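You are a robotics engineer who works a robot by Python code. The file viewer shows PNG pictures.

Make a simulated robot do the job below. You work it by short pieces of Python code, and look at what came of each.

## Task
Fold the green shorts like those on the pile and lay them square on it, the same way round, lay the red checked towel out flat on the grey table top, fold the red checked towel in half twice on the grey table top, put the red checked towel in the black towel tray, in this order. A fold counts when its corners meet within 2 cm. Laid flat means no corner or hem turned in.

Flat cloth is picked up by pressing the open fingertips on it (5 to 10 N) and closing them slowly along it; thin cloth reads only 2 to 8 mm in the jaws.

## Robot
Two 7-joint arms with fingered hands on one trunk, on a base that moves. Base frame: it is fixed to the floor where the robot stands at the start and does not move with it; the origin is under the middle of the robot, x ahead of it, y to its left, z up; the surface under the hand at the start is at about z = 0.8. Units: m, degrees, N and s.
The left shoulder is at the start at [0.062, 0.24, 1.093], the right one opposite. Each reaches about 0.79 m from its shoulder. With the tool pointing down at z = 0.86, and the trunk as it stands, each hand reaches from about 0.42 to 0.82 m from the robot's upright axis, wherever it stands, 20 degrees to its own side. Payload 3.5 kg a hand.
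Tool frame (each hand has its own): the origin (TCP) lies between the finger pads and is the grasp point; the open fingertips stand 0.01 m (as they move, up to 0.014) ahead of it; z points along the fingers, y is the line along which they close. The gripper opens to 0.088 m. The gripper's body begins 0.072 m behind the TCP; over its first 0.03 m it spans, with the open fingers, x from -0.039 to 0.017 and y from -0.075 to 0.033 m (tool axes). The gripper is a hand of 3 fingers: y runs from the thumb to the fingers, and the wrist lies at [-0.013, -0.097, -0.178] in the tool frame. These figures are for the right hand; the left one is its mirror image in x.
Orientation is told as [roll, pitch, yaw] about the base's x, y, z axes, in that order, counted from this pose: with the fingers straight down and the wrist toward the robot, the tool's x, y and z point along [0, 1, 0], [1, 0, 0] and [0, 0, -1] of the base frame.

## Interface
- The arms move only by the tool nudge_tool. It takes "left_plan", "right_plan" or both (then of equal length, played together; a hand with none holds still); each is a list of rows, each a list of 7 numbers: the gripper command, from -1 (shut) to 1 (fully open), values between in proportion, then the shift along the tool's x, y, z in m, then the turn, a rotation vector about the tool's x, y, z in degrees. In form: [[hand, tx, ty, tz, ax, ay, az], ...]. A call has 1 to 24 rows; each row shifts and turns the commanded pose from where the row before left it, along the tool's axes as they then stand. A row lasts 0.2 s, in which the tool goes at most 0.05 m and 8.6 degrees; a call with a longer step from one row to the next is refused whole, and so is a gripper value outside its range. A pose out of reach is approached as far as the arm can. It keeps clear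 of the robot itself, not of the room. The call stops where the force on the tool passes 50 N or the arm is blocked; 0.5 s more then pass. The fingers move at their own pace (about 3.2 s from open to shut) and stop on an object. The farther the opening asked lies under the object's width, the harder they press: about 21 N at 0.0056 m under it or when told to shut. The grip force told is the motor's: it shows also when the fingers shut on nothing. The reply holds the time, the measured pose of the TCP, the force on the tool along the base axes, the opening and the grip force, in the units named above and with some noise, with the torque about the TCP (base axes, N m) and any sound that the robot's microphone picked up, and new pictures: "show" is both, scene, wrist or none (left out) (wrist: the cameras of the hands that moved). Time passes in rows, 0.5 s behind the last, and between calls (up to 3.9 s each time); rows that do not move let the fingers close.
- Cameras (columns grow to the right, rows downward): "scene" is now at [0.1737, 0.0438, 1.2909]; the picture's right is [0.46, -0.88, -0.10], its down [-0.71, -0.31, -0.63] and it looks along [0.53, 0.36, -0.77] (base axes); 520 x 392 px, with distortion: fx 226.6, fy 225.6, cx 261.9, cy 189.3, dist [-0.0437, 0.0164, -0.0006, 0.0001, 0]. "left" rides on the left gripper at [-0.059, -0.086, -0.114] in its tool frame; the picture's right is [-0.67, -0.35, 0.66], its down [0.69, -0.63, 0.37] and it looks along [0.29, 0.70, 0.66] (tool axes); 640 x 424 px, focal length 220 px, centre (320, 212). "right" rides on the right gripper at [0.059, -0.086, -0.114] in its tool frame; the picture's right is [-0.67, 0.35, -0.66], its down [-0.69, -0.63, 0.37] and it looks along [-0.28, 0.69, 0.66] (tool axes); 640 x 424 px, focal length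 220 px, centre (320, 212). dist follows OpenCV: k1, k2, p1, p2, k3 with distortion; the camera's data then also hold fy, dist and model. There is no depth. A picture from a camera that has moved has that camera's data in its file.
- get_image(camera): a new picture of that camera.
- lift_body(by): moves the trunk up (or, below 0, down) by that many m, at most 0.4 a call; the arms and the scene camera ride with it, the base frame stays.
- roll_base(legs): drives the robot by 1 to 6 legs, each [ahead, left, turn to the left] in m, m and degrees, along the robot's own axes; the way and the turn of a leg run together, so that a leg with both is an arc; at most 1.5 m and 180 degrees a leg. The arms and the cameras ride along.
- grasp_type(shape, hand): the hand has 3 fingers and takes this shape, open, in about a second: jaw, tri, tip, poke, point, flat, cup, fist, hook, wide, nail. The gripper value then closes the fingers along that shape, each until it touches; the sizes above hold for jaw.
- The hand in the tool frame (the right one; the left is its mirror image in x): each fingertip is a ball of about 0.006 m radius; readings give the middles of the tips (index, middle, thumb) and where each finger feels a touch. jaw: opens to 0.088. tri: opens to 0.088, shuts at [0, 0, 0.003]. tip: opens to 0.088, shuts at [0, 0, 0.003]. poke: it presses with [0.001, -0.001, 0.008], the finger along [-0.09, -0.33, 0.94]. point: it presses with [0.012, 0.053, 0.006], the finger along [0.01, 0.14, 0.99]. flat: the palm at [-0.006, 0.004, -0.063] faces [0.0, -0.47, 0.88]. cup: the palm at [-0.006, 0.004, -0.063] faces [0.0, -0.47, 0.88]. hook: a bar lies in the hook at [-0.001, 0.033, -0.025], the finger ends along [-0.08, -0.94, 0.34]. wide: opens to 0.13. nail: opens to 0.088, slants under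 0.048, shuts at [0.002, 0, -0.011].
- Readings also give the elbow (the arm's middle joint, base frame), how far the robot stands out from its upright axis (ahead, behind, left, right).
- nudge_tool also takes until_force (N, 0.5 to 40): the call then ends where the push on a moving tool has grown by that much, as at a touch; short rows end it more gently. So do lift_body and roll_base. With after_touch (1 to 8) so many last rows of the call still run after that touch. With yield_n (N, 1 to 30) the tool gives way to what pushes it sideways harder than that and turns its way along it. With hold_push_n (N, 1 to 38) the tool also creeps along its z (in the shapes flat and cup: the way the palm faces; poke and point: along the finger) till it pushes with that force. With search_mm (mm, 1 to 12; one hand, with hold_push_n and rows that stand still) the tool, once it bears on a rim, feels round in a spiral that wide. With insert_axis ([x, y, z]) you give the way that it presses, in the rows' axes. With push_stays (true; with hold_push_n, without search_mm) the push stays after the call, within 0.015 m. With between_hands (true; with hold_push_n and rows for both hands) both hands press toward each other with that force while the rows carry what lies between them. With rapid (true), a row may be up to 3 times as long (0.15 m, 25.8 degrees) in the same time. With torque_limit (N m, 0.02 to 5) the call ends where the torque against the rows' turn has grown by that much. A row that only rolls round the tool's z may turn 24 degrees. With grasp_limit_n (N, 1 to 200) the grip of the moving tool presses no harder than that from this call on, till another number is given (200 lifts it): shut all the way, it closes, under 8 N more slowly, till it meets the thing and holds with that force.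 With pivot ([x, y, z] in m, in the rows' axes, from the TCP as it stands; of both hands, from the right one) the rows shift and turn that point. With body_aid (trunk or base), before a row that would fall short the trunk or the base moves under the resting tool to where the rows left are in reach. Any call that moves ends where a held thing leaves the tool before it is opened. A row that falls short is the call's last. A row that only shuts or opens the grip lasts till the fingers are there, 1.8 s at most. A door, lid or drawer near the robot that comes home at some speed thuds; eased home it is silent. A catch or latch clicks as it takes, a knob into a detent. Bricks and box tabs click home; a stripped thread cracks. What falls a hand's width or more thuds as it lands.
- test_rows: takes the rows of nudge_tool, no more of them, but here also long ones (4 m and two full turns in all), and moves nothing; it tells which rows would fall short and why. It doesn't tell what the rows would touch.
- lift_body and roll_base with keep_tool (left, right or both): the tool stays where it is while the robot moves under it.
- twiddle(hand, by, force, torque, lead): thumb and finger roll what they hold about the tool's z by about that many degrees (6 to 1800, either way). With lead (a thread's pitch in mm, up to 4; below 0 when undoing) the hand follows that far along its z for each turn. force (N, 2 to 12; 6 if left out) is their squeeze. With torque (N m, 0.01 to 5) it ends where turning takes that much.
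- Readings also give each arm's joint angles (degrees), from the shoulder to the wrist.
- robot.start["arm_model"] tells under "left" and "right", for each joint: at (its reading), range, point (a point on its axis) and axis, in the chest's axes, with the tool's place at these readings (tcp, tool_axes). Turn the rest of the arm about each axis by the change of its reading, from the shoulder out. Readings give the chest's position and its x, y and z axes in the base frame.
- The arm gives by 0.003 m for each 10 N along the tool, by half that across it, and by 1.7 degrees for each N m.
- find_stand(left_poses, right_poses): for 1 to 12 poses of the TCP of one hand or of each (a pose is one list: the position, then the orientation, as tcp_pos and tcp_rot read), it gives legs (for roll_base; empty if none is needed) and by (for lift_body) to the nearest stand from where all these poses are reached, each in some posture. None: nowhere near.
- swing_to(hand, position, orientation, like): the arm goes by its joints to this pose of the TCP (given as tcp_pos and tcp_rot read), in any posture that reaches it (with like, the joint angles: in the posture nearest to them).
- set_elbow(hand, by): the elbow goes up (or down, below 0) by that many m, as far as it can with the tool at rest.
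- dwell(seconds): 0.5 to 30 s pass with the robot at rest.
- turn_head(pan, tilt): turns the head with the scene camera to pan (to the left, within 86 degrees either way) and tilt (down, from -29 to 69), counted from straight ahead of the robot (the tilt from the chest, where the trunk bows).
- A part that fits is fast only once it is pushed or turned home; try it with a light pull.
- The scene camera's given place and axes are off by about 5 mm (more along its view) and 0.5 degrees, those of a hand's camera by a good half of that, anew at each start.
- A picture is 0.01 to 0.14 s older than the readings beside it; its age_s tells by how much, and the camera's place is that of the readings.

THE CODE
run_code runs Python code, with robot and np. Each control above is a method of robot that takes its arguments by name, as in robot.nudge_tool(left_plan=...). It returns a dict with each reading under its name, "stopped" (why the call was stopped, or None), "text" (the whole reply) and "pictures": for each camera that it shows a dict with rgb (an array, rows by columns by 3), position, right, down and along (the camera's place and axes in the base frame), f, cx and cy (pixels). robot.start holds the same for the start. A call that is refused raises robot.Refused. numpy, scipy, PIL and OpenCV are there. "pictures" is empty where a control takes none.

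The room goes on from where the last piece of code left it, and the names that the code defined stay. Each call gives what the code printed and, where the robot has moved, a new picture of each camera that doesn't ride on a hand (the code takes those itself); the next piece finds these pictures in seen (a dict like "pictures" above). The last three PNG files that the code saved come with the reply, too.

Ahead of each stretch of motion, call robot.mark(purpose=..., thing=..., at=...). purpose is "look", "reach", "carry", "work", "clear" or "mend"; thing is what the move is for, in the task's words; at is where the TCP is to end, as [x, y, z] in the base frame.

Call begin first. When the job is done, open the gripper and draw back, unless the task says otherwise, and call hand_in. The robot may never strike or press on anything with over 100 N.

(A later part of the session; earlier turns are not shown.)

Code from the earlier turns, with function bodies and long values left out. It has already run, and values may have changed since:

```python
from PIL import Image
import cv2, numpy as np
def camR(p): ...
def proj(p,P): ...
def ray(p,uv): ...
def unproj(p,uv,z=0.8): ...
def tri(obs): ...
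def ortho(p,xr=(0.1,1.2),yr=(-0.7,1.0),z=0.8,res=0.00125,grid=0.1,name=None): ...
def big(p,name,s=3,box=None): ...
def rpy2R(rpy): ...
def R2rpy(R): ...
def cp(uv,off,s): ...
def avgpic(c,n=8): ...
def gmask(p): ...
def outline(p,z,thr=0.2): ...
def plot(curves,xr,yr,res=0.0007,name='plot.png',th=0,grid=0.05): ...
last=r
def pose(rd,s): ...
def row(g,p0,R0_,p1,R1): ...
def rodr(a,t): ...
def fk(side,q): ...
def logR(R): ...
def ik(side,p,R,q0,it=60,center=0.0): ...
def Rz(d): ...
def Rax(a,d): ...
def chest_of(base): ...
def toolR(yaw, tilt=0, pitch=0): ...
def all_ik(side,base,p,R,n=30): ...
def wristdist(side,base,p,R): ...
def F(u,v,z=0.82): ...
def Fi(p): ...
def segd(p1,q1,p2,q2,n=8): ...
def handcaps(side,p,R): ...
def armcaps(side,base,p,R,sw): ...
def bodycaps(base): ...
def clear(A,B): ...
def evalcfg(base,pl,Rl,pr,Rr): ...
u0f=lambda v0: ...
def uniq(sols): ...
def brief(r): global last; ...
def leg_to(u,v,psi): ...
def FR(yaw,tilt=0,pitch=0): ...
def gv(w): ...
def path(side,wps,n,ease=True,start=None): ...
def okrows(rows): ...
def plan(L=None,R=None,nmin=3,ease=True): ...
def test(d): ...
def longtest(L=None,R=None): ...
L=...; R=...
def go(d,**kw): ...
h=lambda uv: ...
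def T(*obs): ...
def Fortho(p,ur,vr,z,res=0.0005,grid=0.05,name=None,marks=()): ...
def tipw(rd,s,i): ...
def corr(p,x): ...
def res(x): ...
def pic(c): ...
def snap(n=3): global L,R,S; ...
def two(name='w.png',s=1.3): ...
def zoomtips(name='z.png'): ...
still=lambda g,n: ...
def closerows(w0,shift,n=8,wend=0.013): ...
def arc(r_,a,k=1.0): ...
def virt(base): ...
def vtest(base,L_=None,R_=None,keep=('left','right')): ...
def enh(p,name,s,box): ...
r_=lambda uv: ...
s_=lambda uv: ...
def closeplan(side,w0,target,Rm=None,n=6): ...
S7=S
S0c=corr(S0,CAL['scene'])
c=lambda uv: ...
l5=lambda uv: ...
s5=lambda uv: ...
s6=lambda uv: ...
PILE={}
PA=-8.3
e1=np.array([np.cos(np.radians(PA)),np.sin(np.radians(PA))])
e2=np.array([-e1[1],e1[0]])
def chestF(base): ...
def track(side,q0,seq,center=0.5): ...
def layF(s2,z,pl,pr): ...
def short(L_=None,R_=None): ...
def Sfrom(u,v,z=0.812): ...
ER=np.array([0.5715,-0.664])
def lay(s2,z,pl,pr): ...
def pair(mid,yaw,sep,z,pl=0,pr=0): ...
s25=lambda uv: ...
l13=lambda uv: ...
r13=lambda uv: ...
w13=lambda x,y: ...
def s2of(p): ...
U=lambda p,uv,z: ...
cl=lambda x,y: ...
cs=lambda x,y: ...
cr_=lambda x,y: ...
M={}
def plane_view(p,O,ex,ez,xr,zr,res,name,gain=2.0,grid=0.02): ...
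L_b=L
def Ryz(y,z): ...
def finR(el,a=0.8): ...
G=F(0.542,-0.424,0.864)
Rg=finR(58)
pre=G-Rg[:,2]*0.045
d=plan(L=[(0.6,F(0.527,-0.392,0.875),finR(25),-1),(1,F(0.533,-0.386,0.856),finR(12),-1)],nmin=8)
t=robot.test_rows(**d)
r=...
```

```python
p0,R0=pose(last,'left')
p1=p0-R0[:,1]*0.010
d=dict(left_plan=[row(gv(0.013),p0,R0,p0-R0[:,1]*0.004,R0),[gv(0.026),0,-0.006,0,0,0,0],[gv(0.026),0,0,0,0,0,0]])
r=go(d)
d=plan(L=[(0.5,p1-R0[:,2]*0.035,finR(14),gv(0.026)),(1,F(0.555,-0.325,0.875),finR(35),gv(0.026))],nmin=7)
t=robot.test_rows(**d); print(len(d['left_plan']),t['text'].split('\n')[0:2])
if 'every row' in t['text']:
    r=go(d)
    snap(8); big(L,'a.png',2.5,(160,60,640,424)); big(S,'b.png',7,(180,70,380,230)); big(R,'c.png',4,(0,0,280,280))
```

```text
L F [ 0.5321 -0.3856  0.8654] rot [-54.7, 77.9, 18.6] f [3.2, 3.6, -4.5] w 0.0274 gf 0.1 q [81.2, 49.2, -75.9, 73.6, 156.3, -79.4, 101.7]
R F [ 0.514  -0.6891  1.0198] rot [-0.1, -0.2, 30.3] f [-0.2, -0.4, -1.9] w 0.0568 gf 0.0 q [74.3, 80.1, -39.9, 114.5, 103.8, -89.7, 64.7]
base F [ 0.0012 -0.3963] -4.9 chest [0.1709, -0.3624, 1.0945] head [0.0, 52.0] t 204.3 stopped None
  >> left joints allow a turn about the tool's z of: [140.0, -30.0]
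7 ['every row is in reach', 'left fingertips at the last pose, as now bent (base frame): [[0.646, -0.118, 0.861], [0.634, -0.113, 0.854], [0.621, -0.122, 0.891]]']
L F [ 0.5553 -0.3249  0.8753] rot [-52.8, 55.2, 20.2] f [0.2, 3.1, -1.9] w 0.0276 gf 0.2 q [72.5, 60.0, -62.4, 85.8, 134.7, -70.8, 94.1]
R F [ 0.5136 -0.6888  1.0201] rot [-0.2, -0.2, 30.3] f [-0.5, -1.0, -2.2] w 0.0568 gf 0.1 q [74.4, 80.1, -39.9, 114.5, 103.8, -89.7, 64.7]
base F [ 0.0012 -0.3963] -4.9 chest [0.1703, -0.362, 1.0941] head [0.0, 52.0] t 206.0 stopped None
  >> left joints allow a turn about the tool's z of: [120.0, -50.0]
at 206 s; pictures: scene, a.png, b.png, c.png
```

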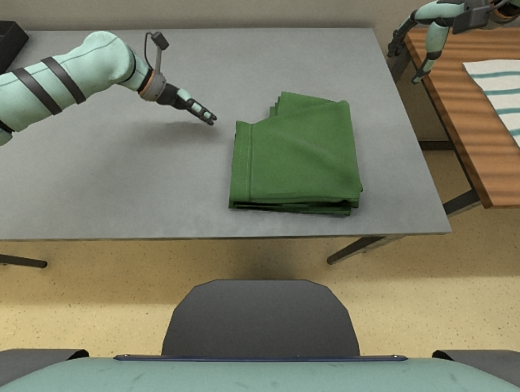

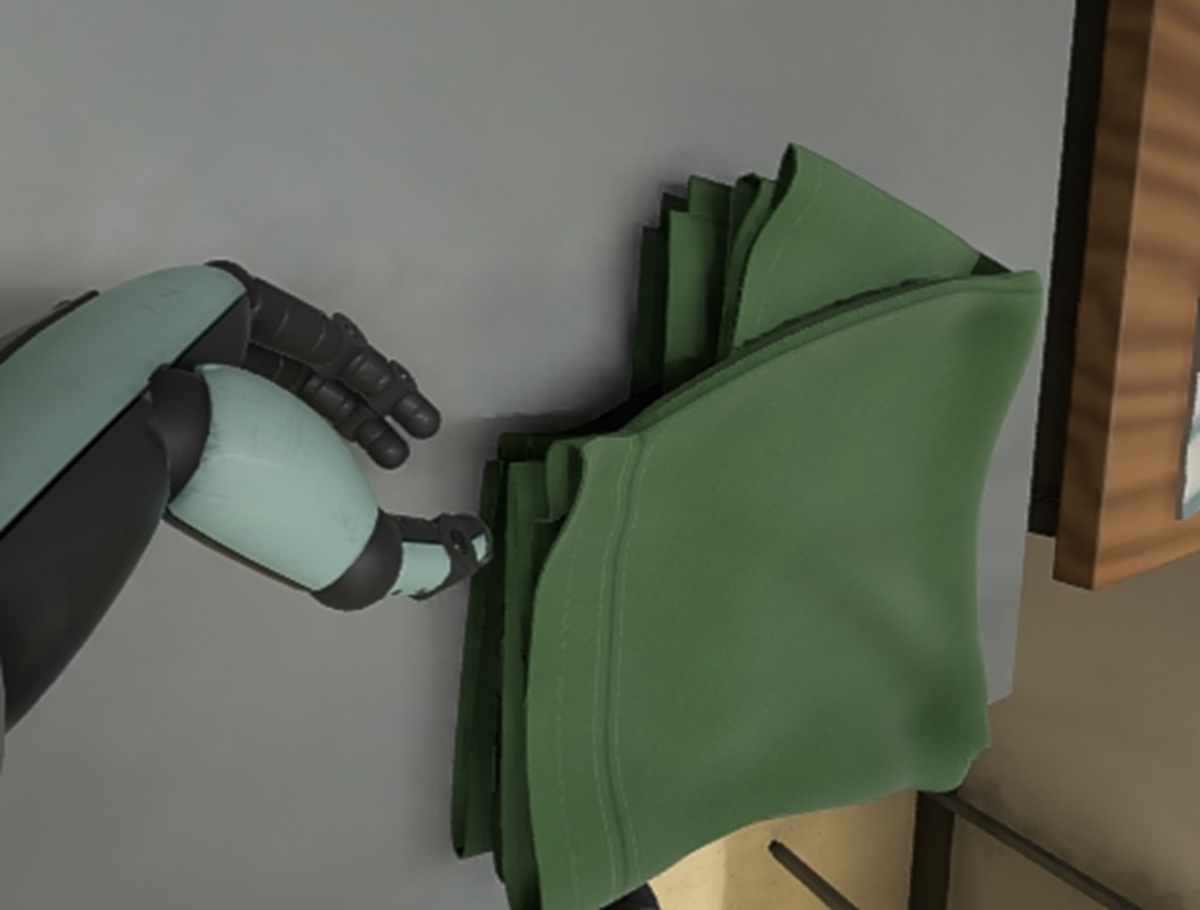

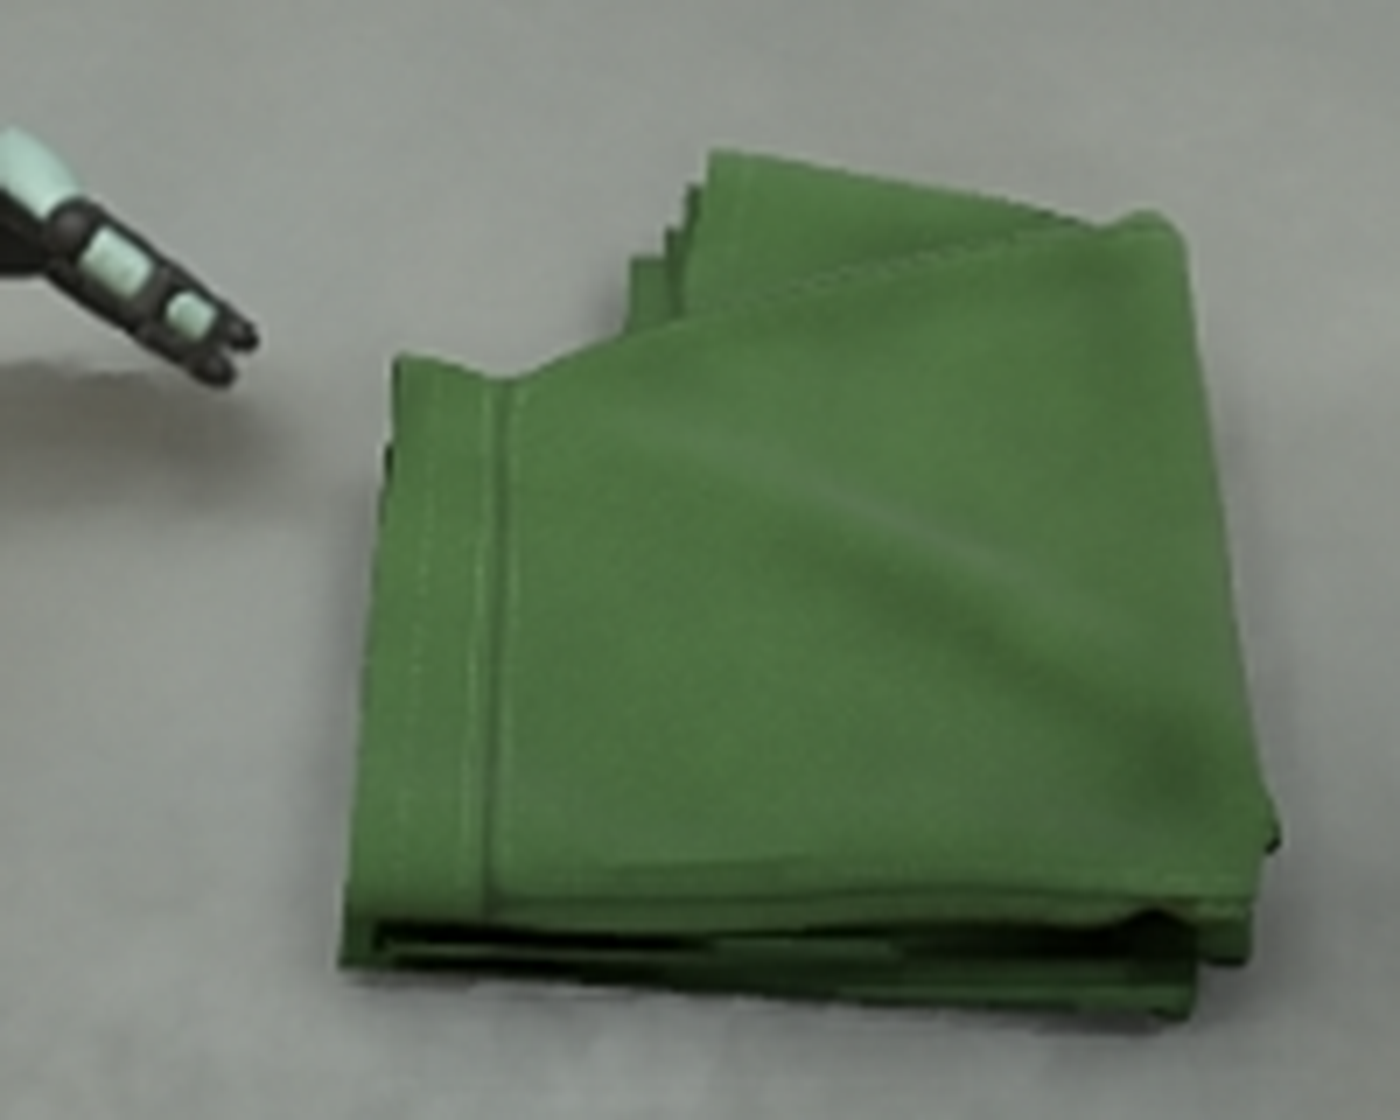

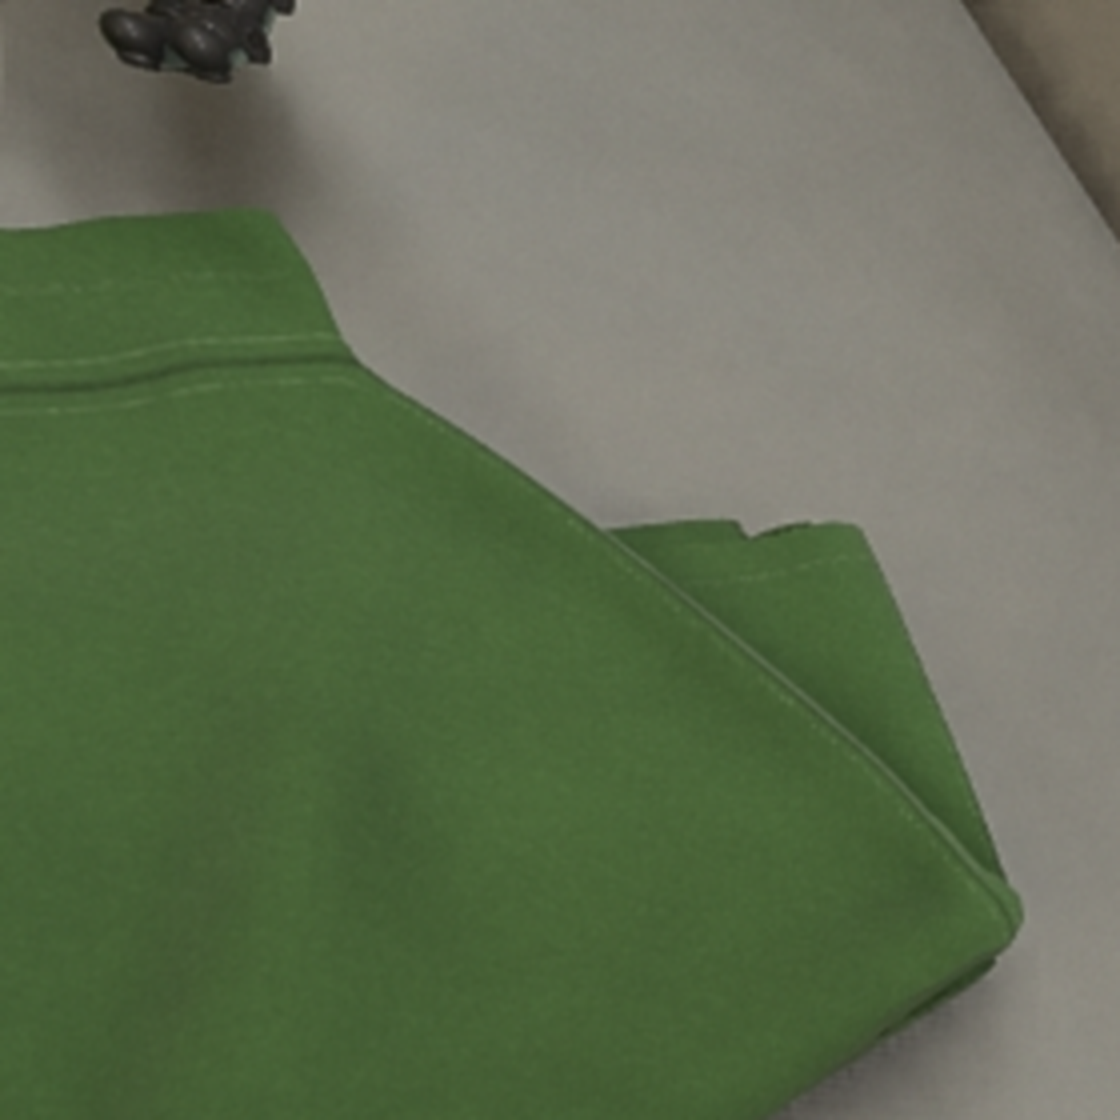

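```python
snap(12)
big(L,'a.png',12,(340,215,440,300))
cs=lambda x,y:(S,cp((x,y),(180,70),7)); cr_=lambda x,y:(R,cp((x,y),(0,0),4)); cl=lambda x,y:(L,cp((x,y),(160,60),2.5))
X,e=T(cs(398,355),cr_(272,212),cl(582,442)); print('top',X,e)
X,e=T(cs(502,380),cr_(355,362),cl(642,434)); print('notch',X,e)
for nm,P in dict(wbot_old=M['wbot'],pile=PILE['waist_far'],w2=PILE['waist_2']).items(): print(nm,(proj(L,F(*P))-[340,215])*12+5.5)
for z in (0.83,0.835,0.84): print(U(*cl(510,462),z))
print(Fi(L['position']))
```

```text
top [ 0.5517 -0.3848  0.8635] [0.0009, 0.0011, 0.0019]
notch [ 0.5472 -0.4203  0.8526] [0.0018, 0.0013, 0.002]
wbot_old [313.1496 383.3027]
pile [396.1628 273.0847]
w2 [249.7159 233.8517]
[ 0.5398 -0.3788  0.83  ]
[ 0.5415 -0.3757  0.835 ]
[ 0.5432 -0.3727  0.84  ]
[ 0.6005 -0.2688  1.01  ]
at 206 s; pictures: a.png
```

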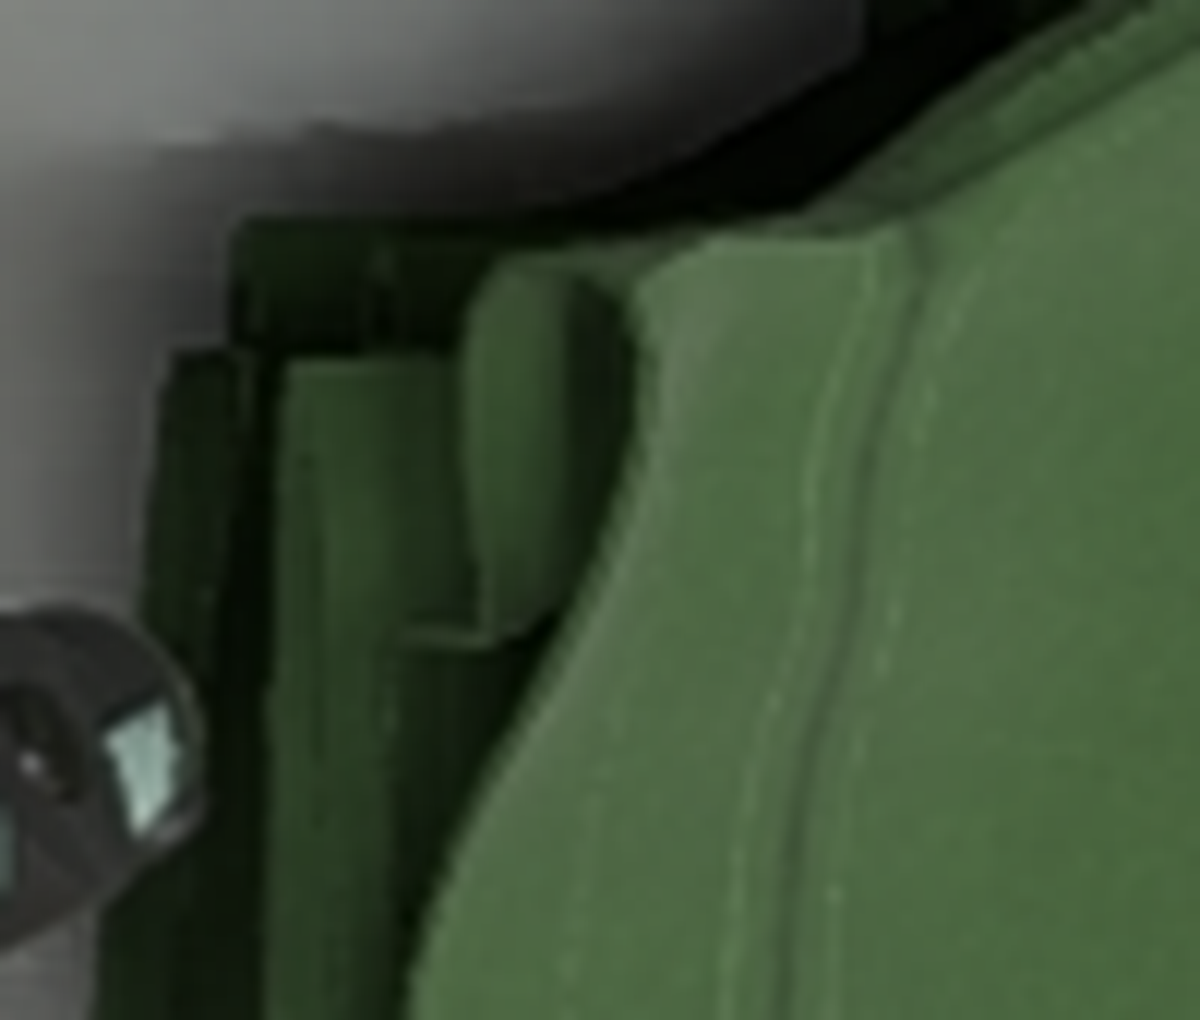

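```python
pics=[k for k,v in globals().items() if isinstance(v,dict) and 'rgb' in v]
print(pics)
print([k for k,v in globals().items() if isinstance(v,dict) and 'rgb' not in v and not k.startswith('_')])
for k in pics:
    v=globals()[k]; print(k,v['rgb'].shape,Fi(v['position']).round(3),Fi(v['along']).round(2))
```

```text
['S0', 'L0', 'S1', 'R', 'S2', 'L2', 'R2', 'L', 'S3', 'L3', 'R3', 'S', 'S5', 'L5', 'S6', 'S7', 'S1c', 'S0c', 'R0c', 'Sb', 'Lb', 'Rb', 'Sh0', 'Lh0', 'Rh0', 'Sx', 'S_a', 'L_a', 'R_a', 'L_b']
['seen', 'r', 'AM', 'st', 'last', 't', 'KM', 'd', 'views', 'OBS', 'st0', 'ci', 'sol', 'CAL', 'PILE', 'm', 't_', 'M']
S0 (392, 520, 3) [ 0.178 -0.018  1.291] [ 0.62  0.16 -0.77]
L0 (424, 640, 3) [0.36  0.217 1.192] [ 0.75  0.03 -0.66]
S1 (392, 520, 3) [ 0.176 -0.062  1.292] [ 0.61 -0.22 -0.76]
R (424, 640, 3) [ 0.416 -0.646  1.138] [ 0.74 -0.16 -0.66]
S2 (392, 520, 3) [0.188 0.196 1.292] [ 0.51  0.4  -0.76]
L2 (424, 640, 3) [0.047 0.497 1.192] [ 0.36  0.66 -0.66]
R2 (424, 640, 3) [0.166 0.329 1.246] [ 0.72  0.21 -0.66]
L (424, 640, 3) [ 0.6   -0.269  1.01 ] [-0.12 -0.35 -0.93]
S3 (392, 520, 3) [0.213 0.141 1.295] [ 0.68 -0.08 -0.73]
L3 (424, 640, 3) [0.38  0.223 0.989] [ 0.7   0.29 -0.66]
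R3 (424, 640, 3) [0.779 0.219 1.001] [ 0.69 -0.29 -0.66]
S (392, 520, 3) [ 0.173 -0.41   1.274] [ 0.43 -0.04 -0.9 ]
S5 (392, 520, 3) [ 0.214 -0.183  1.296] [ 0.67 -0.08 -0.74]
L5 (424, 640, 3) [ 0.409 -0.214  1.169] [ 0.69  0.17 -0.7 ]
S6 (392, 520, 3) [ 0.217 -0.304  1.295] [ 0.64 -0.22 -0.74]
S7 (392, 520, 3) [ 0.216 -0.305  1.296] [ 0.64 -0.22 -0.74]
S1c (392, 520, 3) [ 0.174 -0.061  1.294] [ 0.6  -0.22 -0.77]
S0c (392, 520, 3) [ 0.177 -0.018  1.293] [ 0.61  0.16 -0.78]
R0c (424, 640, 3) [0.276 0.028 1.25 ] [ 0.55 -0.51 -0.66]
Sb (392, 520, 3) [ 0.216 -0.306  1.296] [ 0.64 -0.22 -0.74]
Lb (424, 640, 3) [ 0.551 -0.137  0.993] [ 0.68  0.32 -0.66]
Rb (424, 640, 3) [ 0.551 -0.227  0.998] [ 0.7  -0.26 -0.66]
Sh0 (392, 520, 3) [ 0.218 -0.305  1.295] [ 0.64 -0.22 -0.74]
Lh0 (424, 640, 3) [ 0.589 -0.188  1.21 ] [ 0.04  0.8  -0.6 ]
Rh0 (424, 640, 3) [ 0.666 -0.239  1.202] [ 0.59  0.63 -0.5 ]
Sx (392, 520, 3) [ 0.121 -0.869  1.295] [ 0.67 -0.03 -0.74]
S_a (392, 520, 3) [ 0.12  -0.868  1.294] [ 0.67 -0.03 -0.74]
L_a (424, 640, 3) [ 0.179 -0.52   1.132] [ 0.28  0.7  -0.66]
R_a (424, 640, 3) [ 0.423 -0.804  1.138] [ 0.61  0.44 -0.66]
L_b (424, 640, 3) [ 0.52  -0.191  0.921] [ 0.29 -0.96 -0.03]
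at 206 s; pictures: none, as the robot has not moved
```

```python
a_=Fortho(S0c,(0.3,1.0),(-0.35,0.5),0.805,0.0007,0.05,'a.png')
b_=Fortho(S7,(0.28,0.70),(-0.72,-0.30),0.825,0.0005,0.05)
c_=Fortho(S,(0.28,0.70),(-0.72,-0.30),0.845,0.0005,0.05,marks=[PILE[k] for k in ('waist_far','waist_near','fold_near','fold_far','hem_top','hem_2')])
Image.fromarray(np.hstack([b_,c_])).save('b.png')
plane_view(L_b,(0,-0.385,0),(1,0,0),(0,0,1),(0.66,0.30),(0.77,0.90),0.00025,'c.png',gain=3.5)
```

```text
at 206 s; pictures: a.png, b.png, c.png
```

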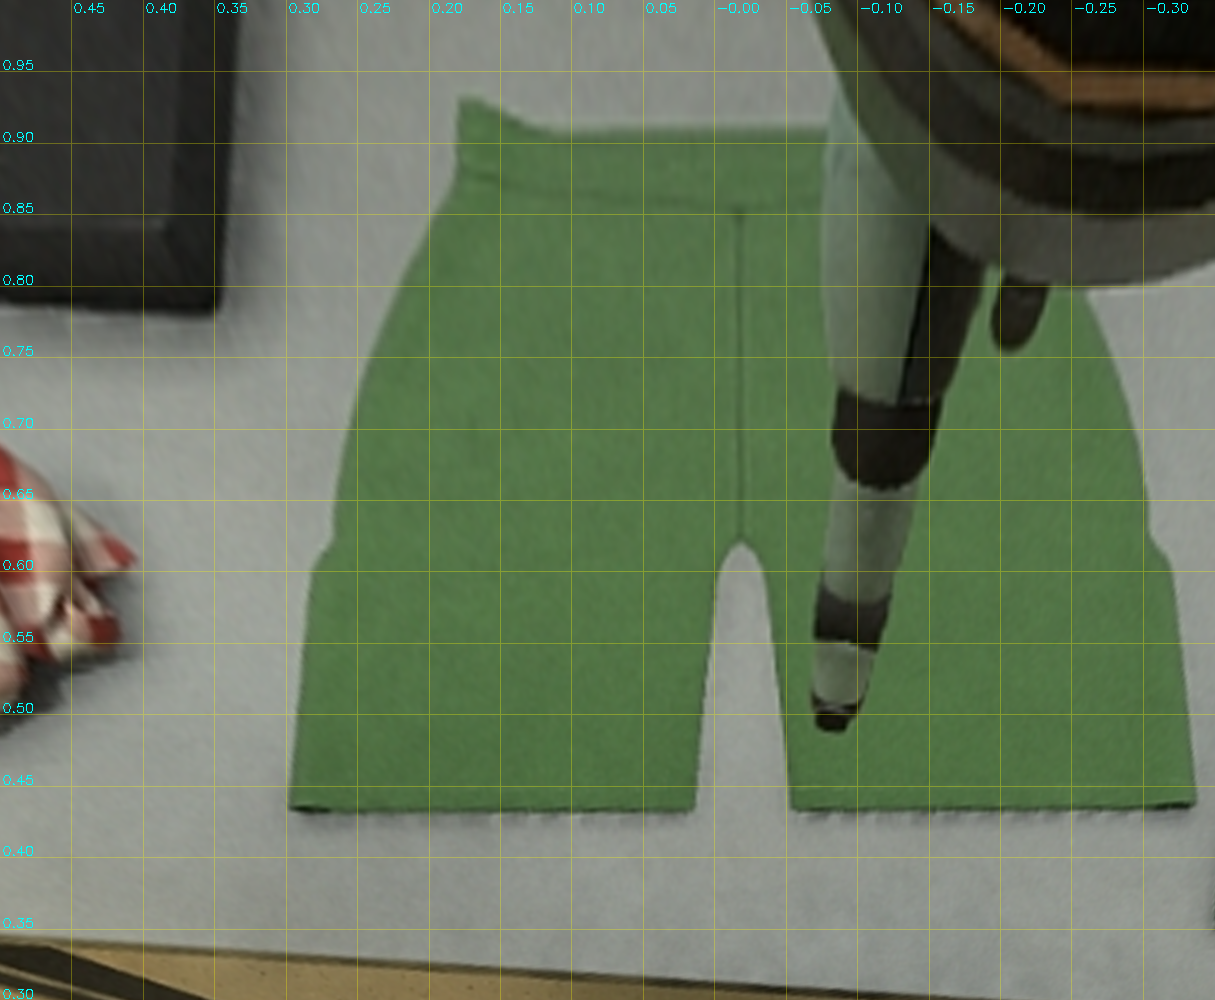

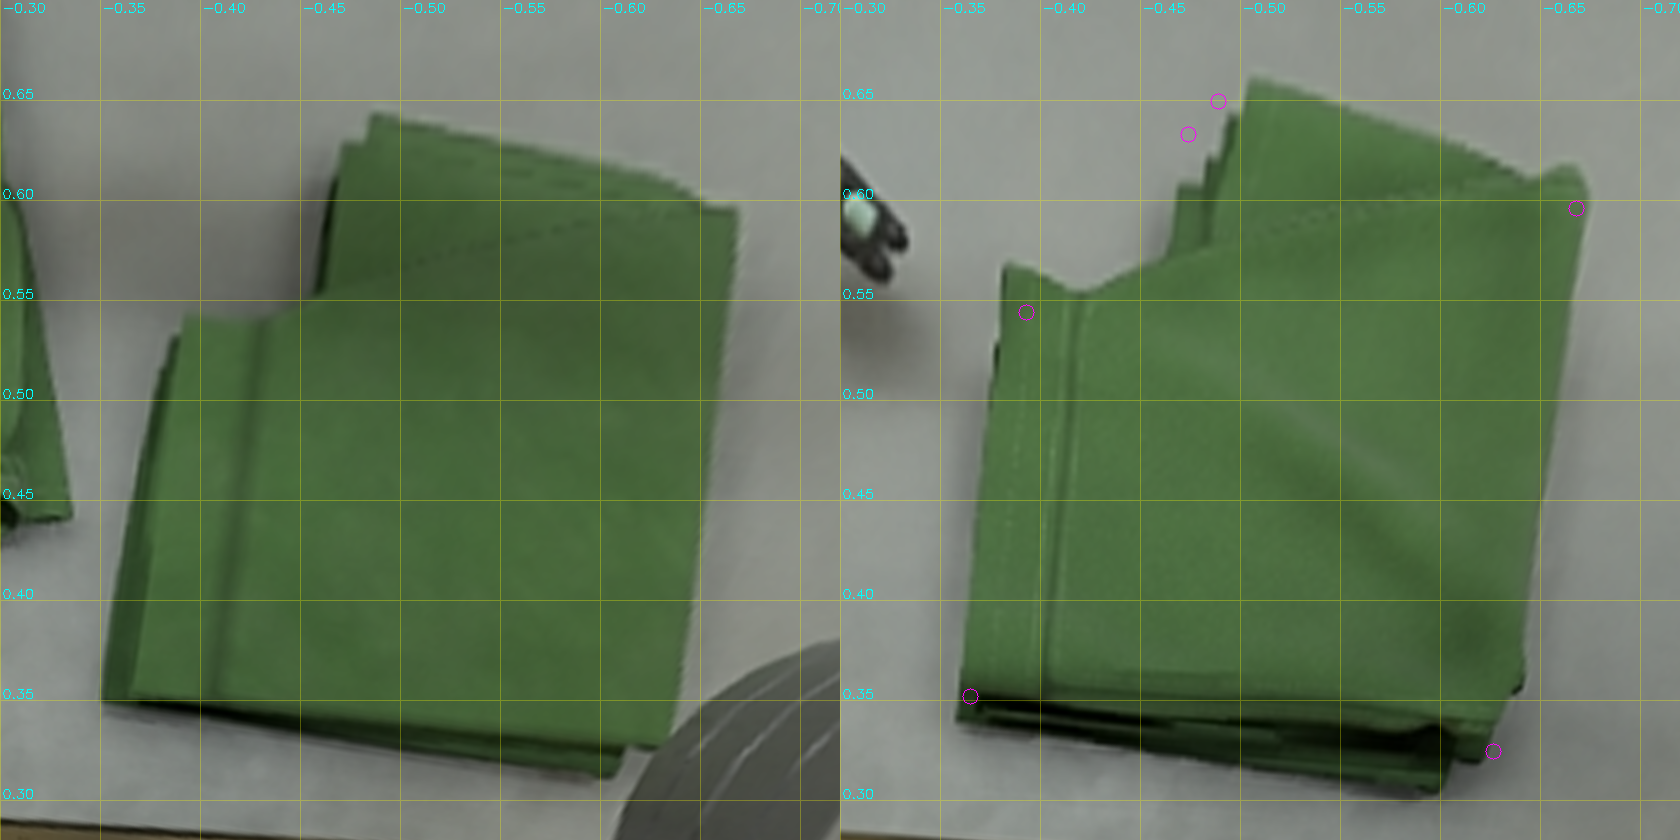

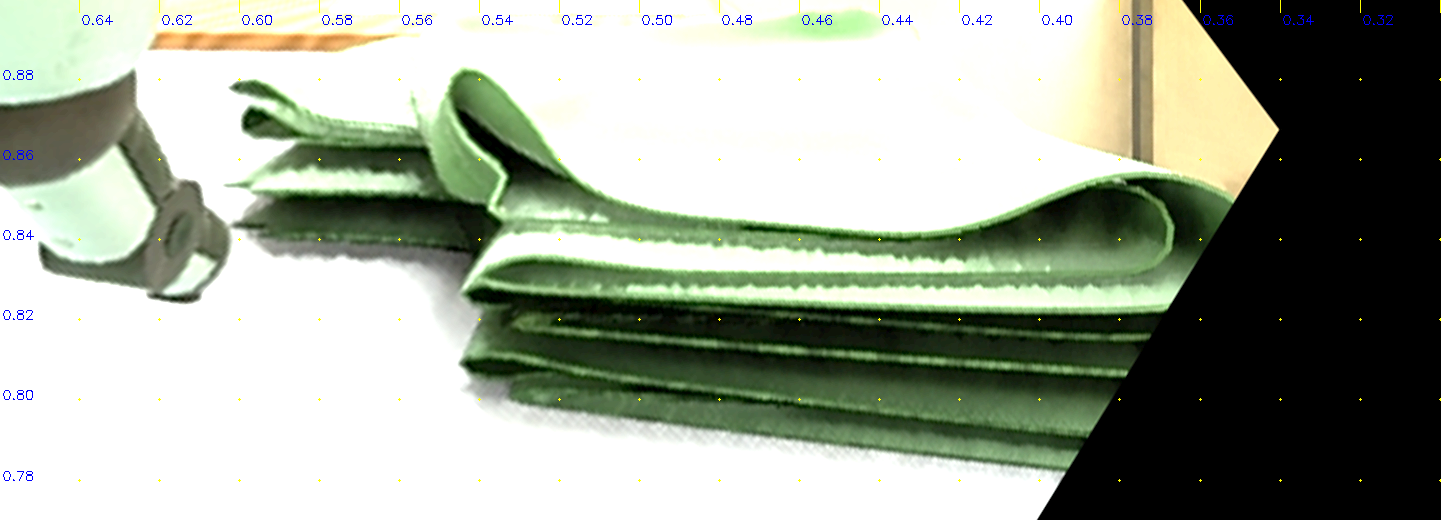

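```python
E=lambda s2,s1,z: F(*(ER+s2*e2+s1*e1),z)
Pc=E(0.251,-0.152,0.90); Rw=FR(PA)
robot.mark(purpose="mend",thing="waistband of the green shorts",at=[float(x) for x in E(0.222,-0.152,0.83)])
d=plan(L=[(0.4,F(0.53,-0.33,0.925),finR(60,0.5),gv(0.06)),(1,Pc,Rw,1)],nmin=8)
t=robot.test_rows(**d); print(len(d['left_plan']),t['text'].split('\n')[0:2])
if 'every row' in t['text']:
    r=go(d)
    r=robot.grasp_type(shape='wide',hand='left'); brief(r)
    print([l for l in r['text'].split('\n') if 'left_fingertips' in l or 'left_shape' in l])
    snap(8); big(L,'a.png',2); big(S,'b.png',7,(180,70,380,230)); big(R,'c.png',4,(0,0,280,280))
```

```text
13 ['every row is in reach', 'left fingertips at the last pose, as now bent (base frame): [[0.583, -0.216, 0.897], [0.58, -0.202, 0.897], [0.544, -0.219, 0.898]]']
L F [ 0.4563 -0.3937  0.8997] rot [-0.1, -0.1, 11.4] f [0.3, 3.6, -1.1] w 0.087 gf 0.0 q [99.2, 47.9, -82.3, 127.5, 84.8, -103.8, 134.2]
R F [ 0.5138 -0.6898  1.0198] rot [-0.1, -0.2, 30.3] f [-0.4, -0.9, -2.3] w 0.0568 gf 0.0 q [74.4, 80.1, -39.9, 114.4, 103.8, -89.8, 64.7]
base F [ 0.0012 -0.3963] -4.9 chest [0.1707, -0.3632, 1.0941] head [0.0, 52.0] t 209.0 stopped None
  >> left joints allow a turn about the tool's z of: [160.0, -30.0]
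L F [ 0.4566 -0.3931  0.8997] rot [-0.2, 0.0, 11.4] f [0.2, 3.6, -1.2] w 0.128 gf 0.1 q [99.1, 48.0, -82.3, 127.5, 84.9, -103.6, 134.1]
R F [ 0.5138 -0.6896  1.0198] rot [-0.1, -0.2, 30.3] f [-0.4, -0.9, -2.3] w 0.0568 gf 0.0 q [74.4, 80.1, -39.9, 114.4, 103.8, -89.7, 64.7]
base F [ 0.0012 -0.3963] -4.9 chest [0.1706, -0.3628, 1.0941] head [0.0, 52.0] t 209.9 stopped None
['left_shape: wide', 'left_fingertips: [[-0.0051, 0.0693, -0.0112], [0.0085, 0.0685, -0.0095], [0.0008, -0.0708, -0.0122]]']
at 210 s; pictures: scene, a.png, b.png, c.png
```

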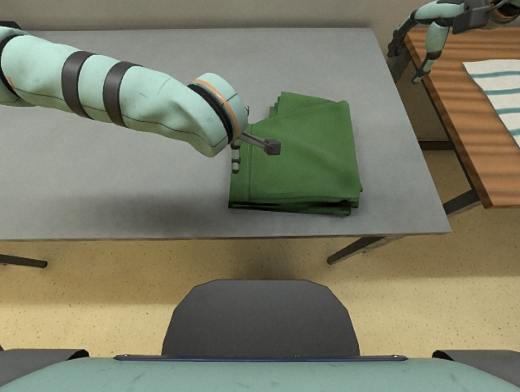

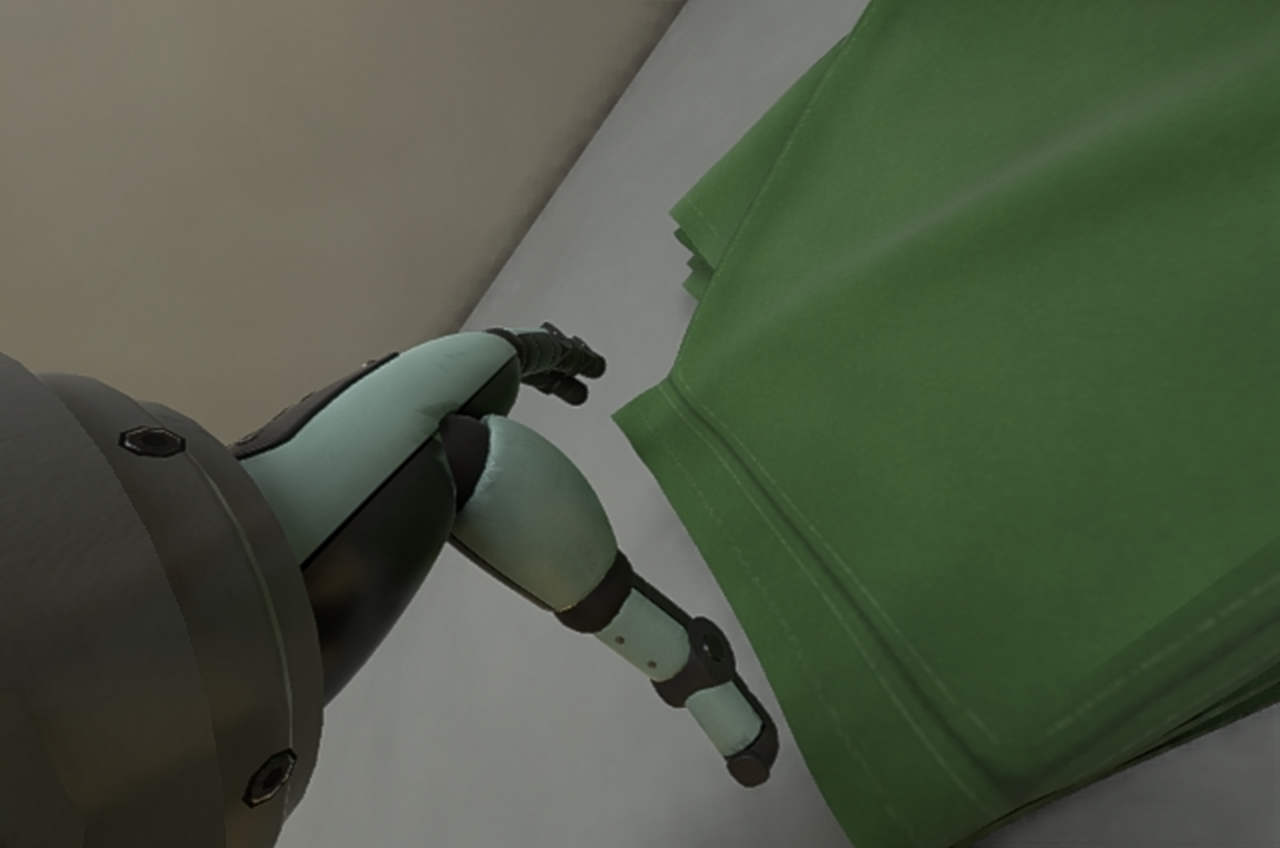

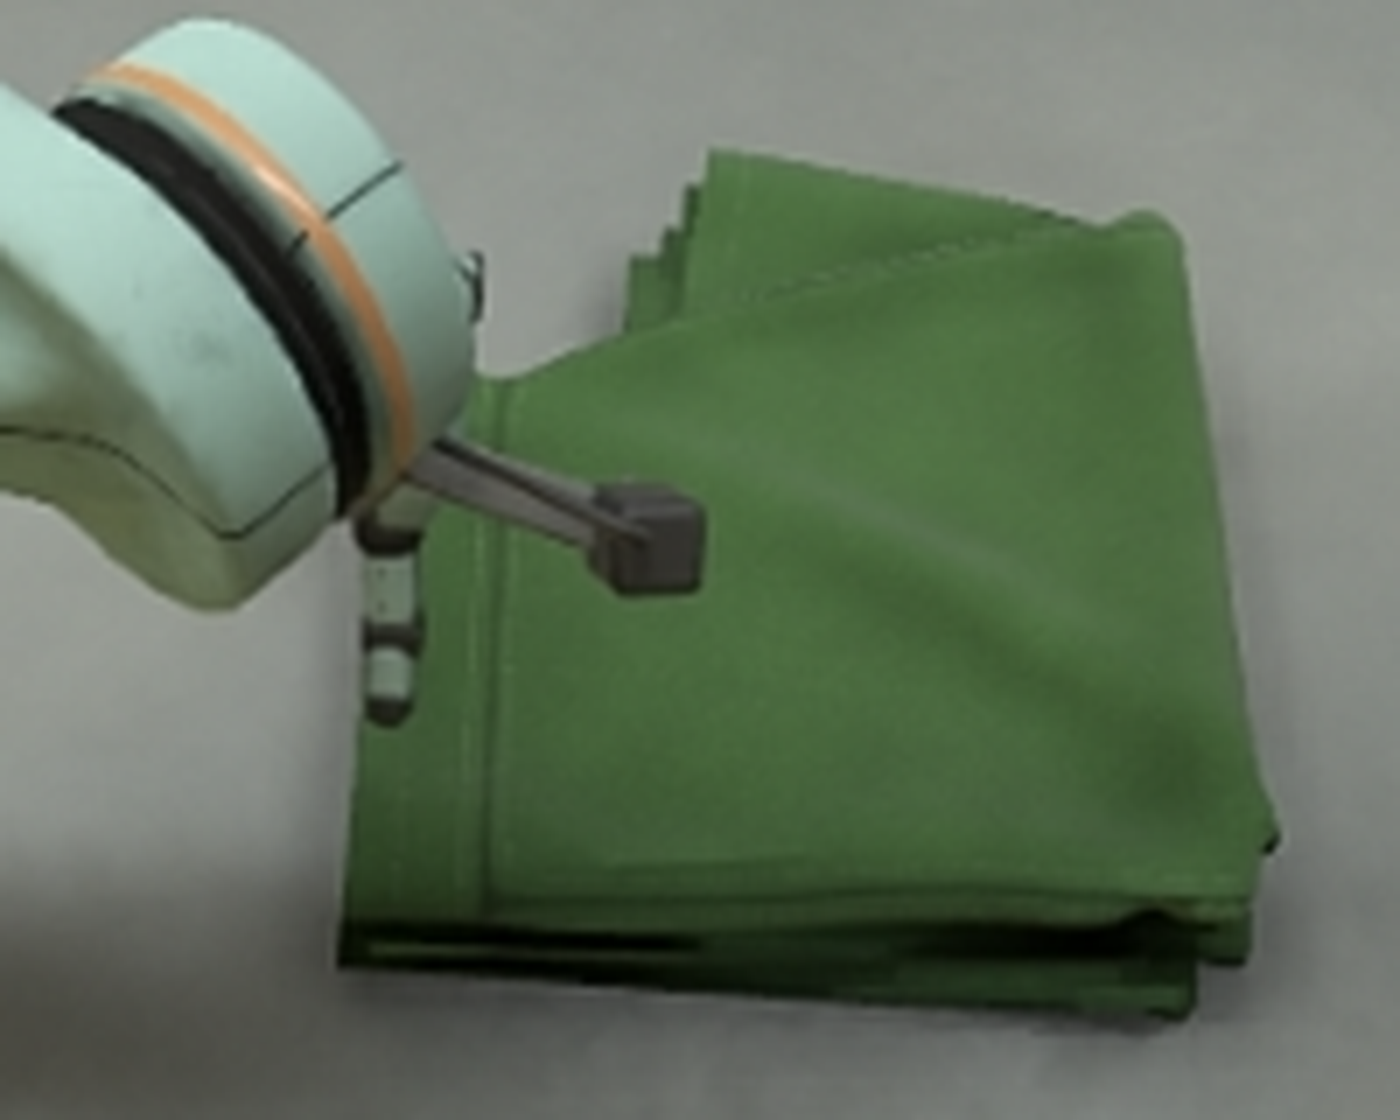

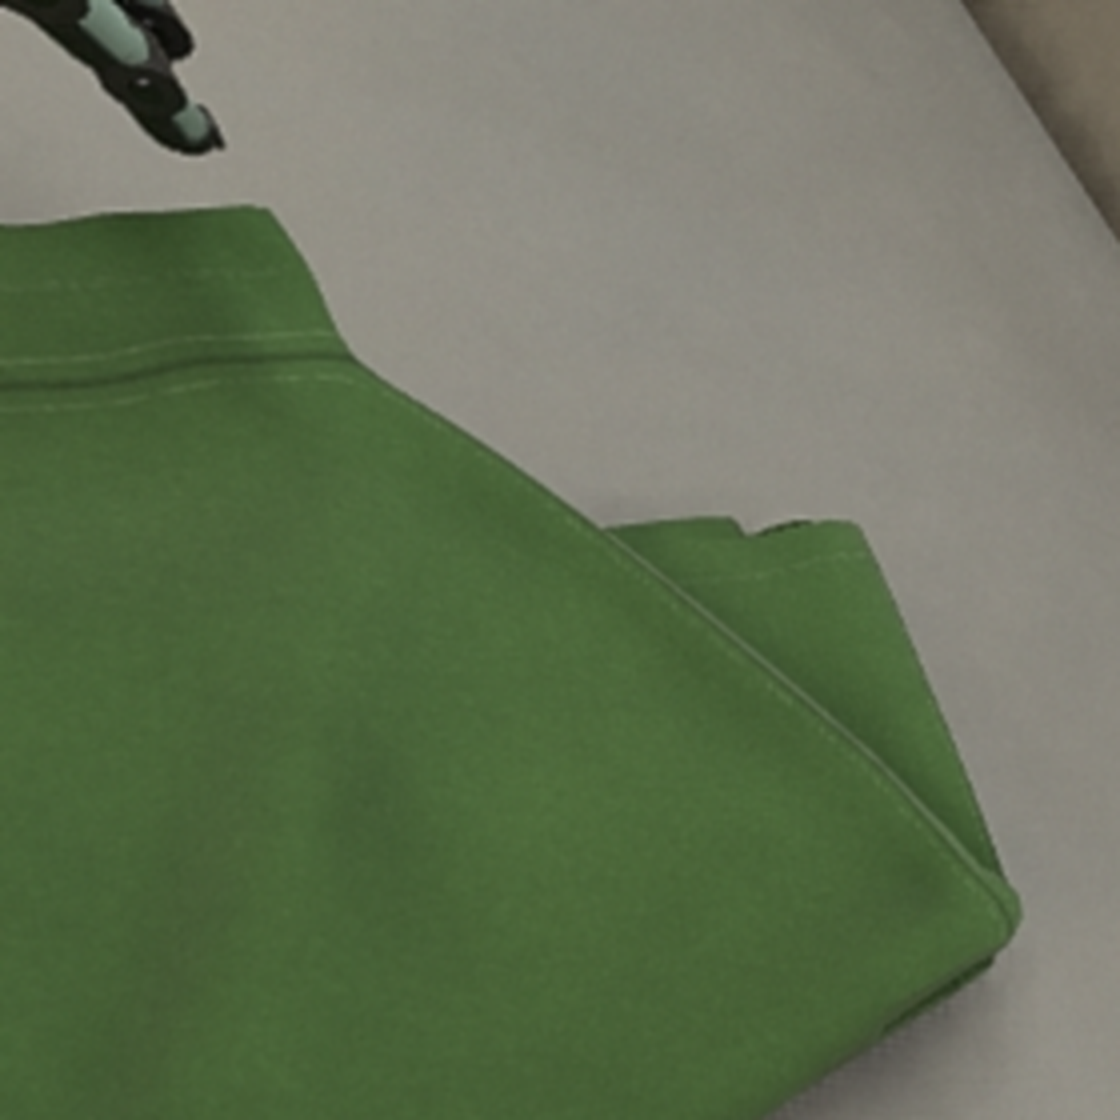

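```python
d=plan(L=[(1,E(0.251,-0.151,0.842),Rw,1)],nmin=4)
r=go(d)
r=go(dict(left_plan=[[1,0,0,0.003,0,0,0]]*9),until_force=5)
print([l for l in r['text'].split('\n') if 'left_fingertips' in l or 'touch' in l])
snap(6); big(L,'a.png',2); big(S,'b.png',7,(180,70,380,230)); big(R,'c.png',4,(0,0,280,280))
```

```text
L F [ 0.4584 -0.3946  0.8422] rot [-0.1, 0.1, 11.4] f [-0.8, 3.0, 0.0] w 0.129 gf 0.0 q [91.8, 44.6, -86.0, 124.7, 74.3, -101.7, 134.4]
R F [ 0.5138 -0.6895  1.0198] rot [-0.1, -0.2, 30.3] f [-0.4, -0.9, -2.3] w 0.0568 gf 0.1 q [74.4, 80.1, -39.9, 114.4, 103.8, -89.7, 64.7]
base F [ 0.0012 -0.3963] -4.9 chest [0.1707, -0.3628, 1.0941] head [0.0, 52.0] t 211.1 stopped None
  >> left joints allow a turn about the tool's z of: [190.0, -30.0]
L F [ 0.4584 -0.3943  0.832 ] rot [-0.1, -0.1, 11.4] f [-0.1, 3.5, 2.0] w 0.1298 gf 0.1 q [90.4, 44.1, -86.6, 124.1, 72.2, -101.2, 134.3]
R F [ 0.5137 -0.6895  1.0198] rot [-0.1, -0.2, 30.3] f [-0.6, -0.9, -2.0] w 0.0568 gf 0.1 q [74.4, 80.1, -39.9, 114.4, 103.8, -89.7, 64.7]
base F [ 0.0012 -0.3963] -4.9 chest [0.1703, -0.363, 1.0941] head [0.0, 52.0] t 212.8 stopped stopped in row 6 (left hand): the force on the tool changed by as much as was asked; the commanded pose now lies on the row's line, as far along as the tool got
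  >> left joints allow a turn about the tool's z of: [320.0, -30.0]
  >> stopped in row 6 (left hand): the force on the tool changed by as much as was asked; the commanded pose now lies on the row's line, as far along as the tool got
['left_fingertips: [[-0.0054, 0.0698, -0.0132], [0.0086, 0.0709, -0.0109], [0.0004, -0.0717, -0.0131]]']
at 213 s; pictures: scene, a.png, b.png, c.png
```

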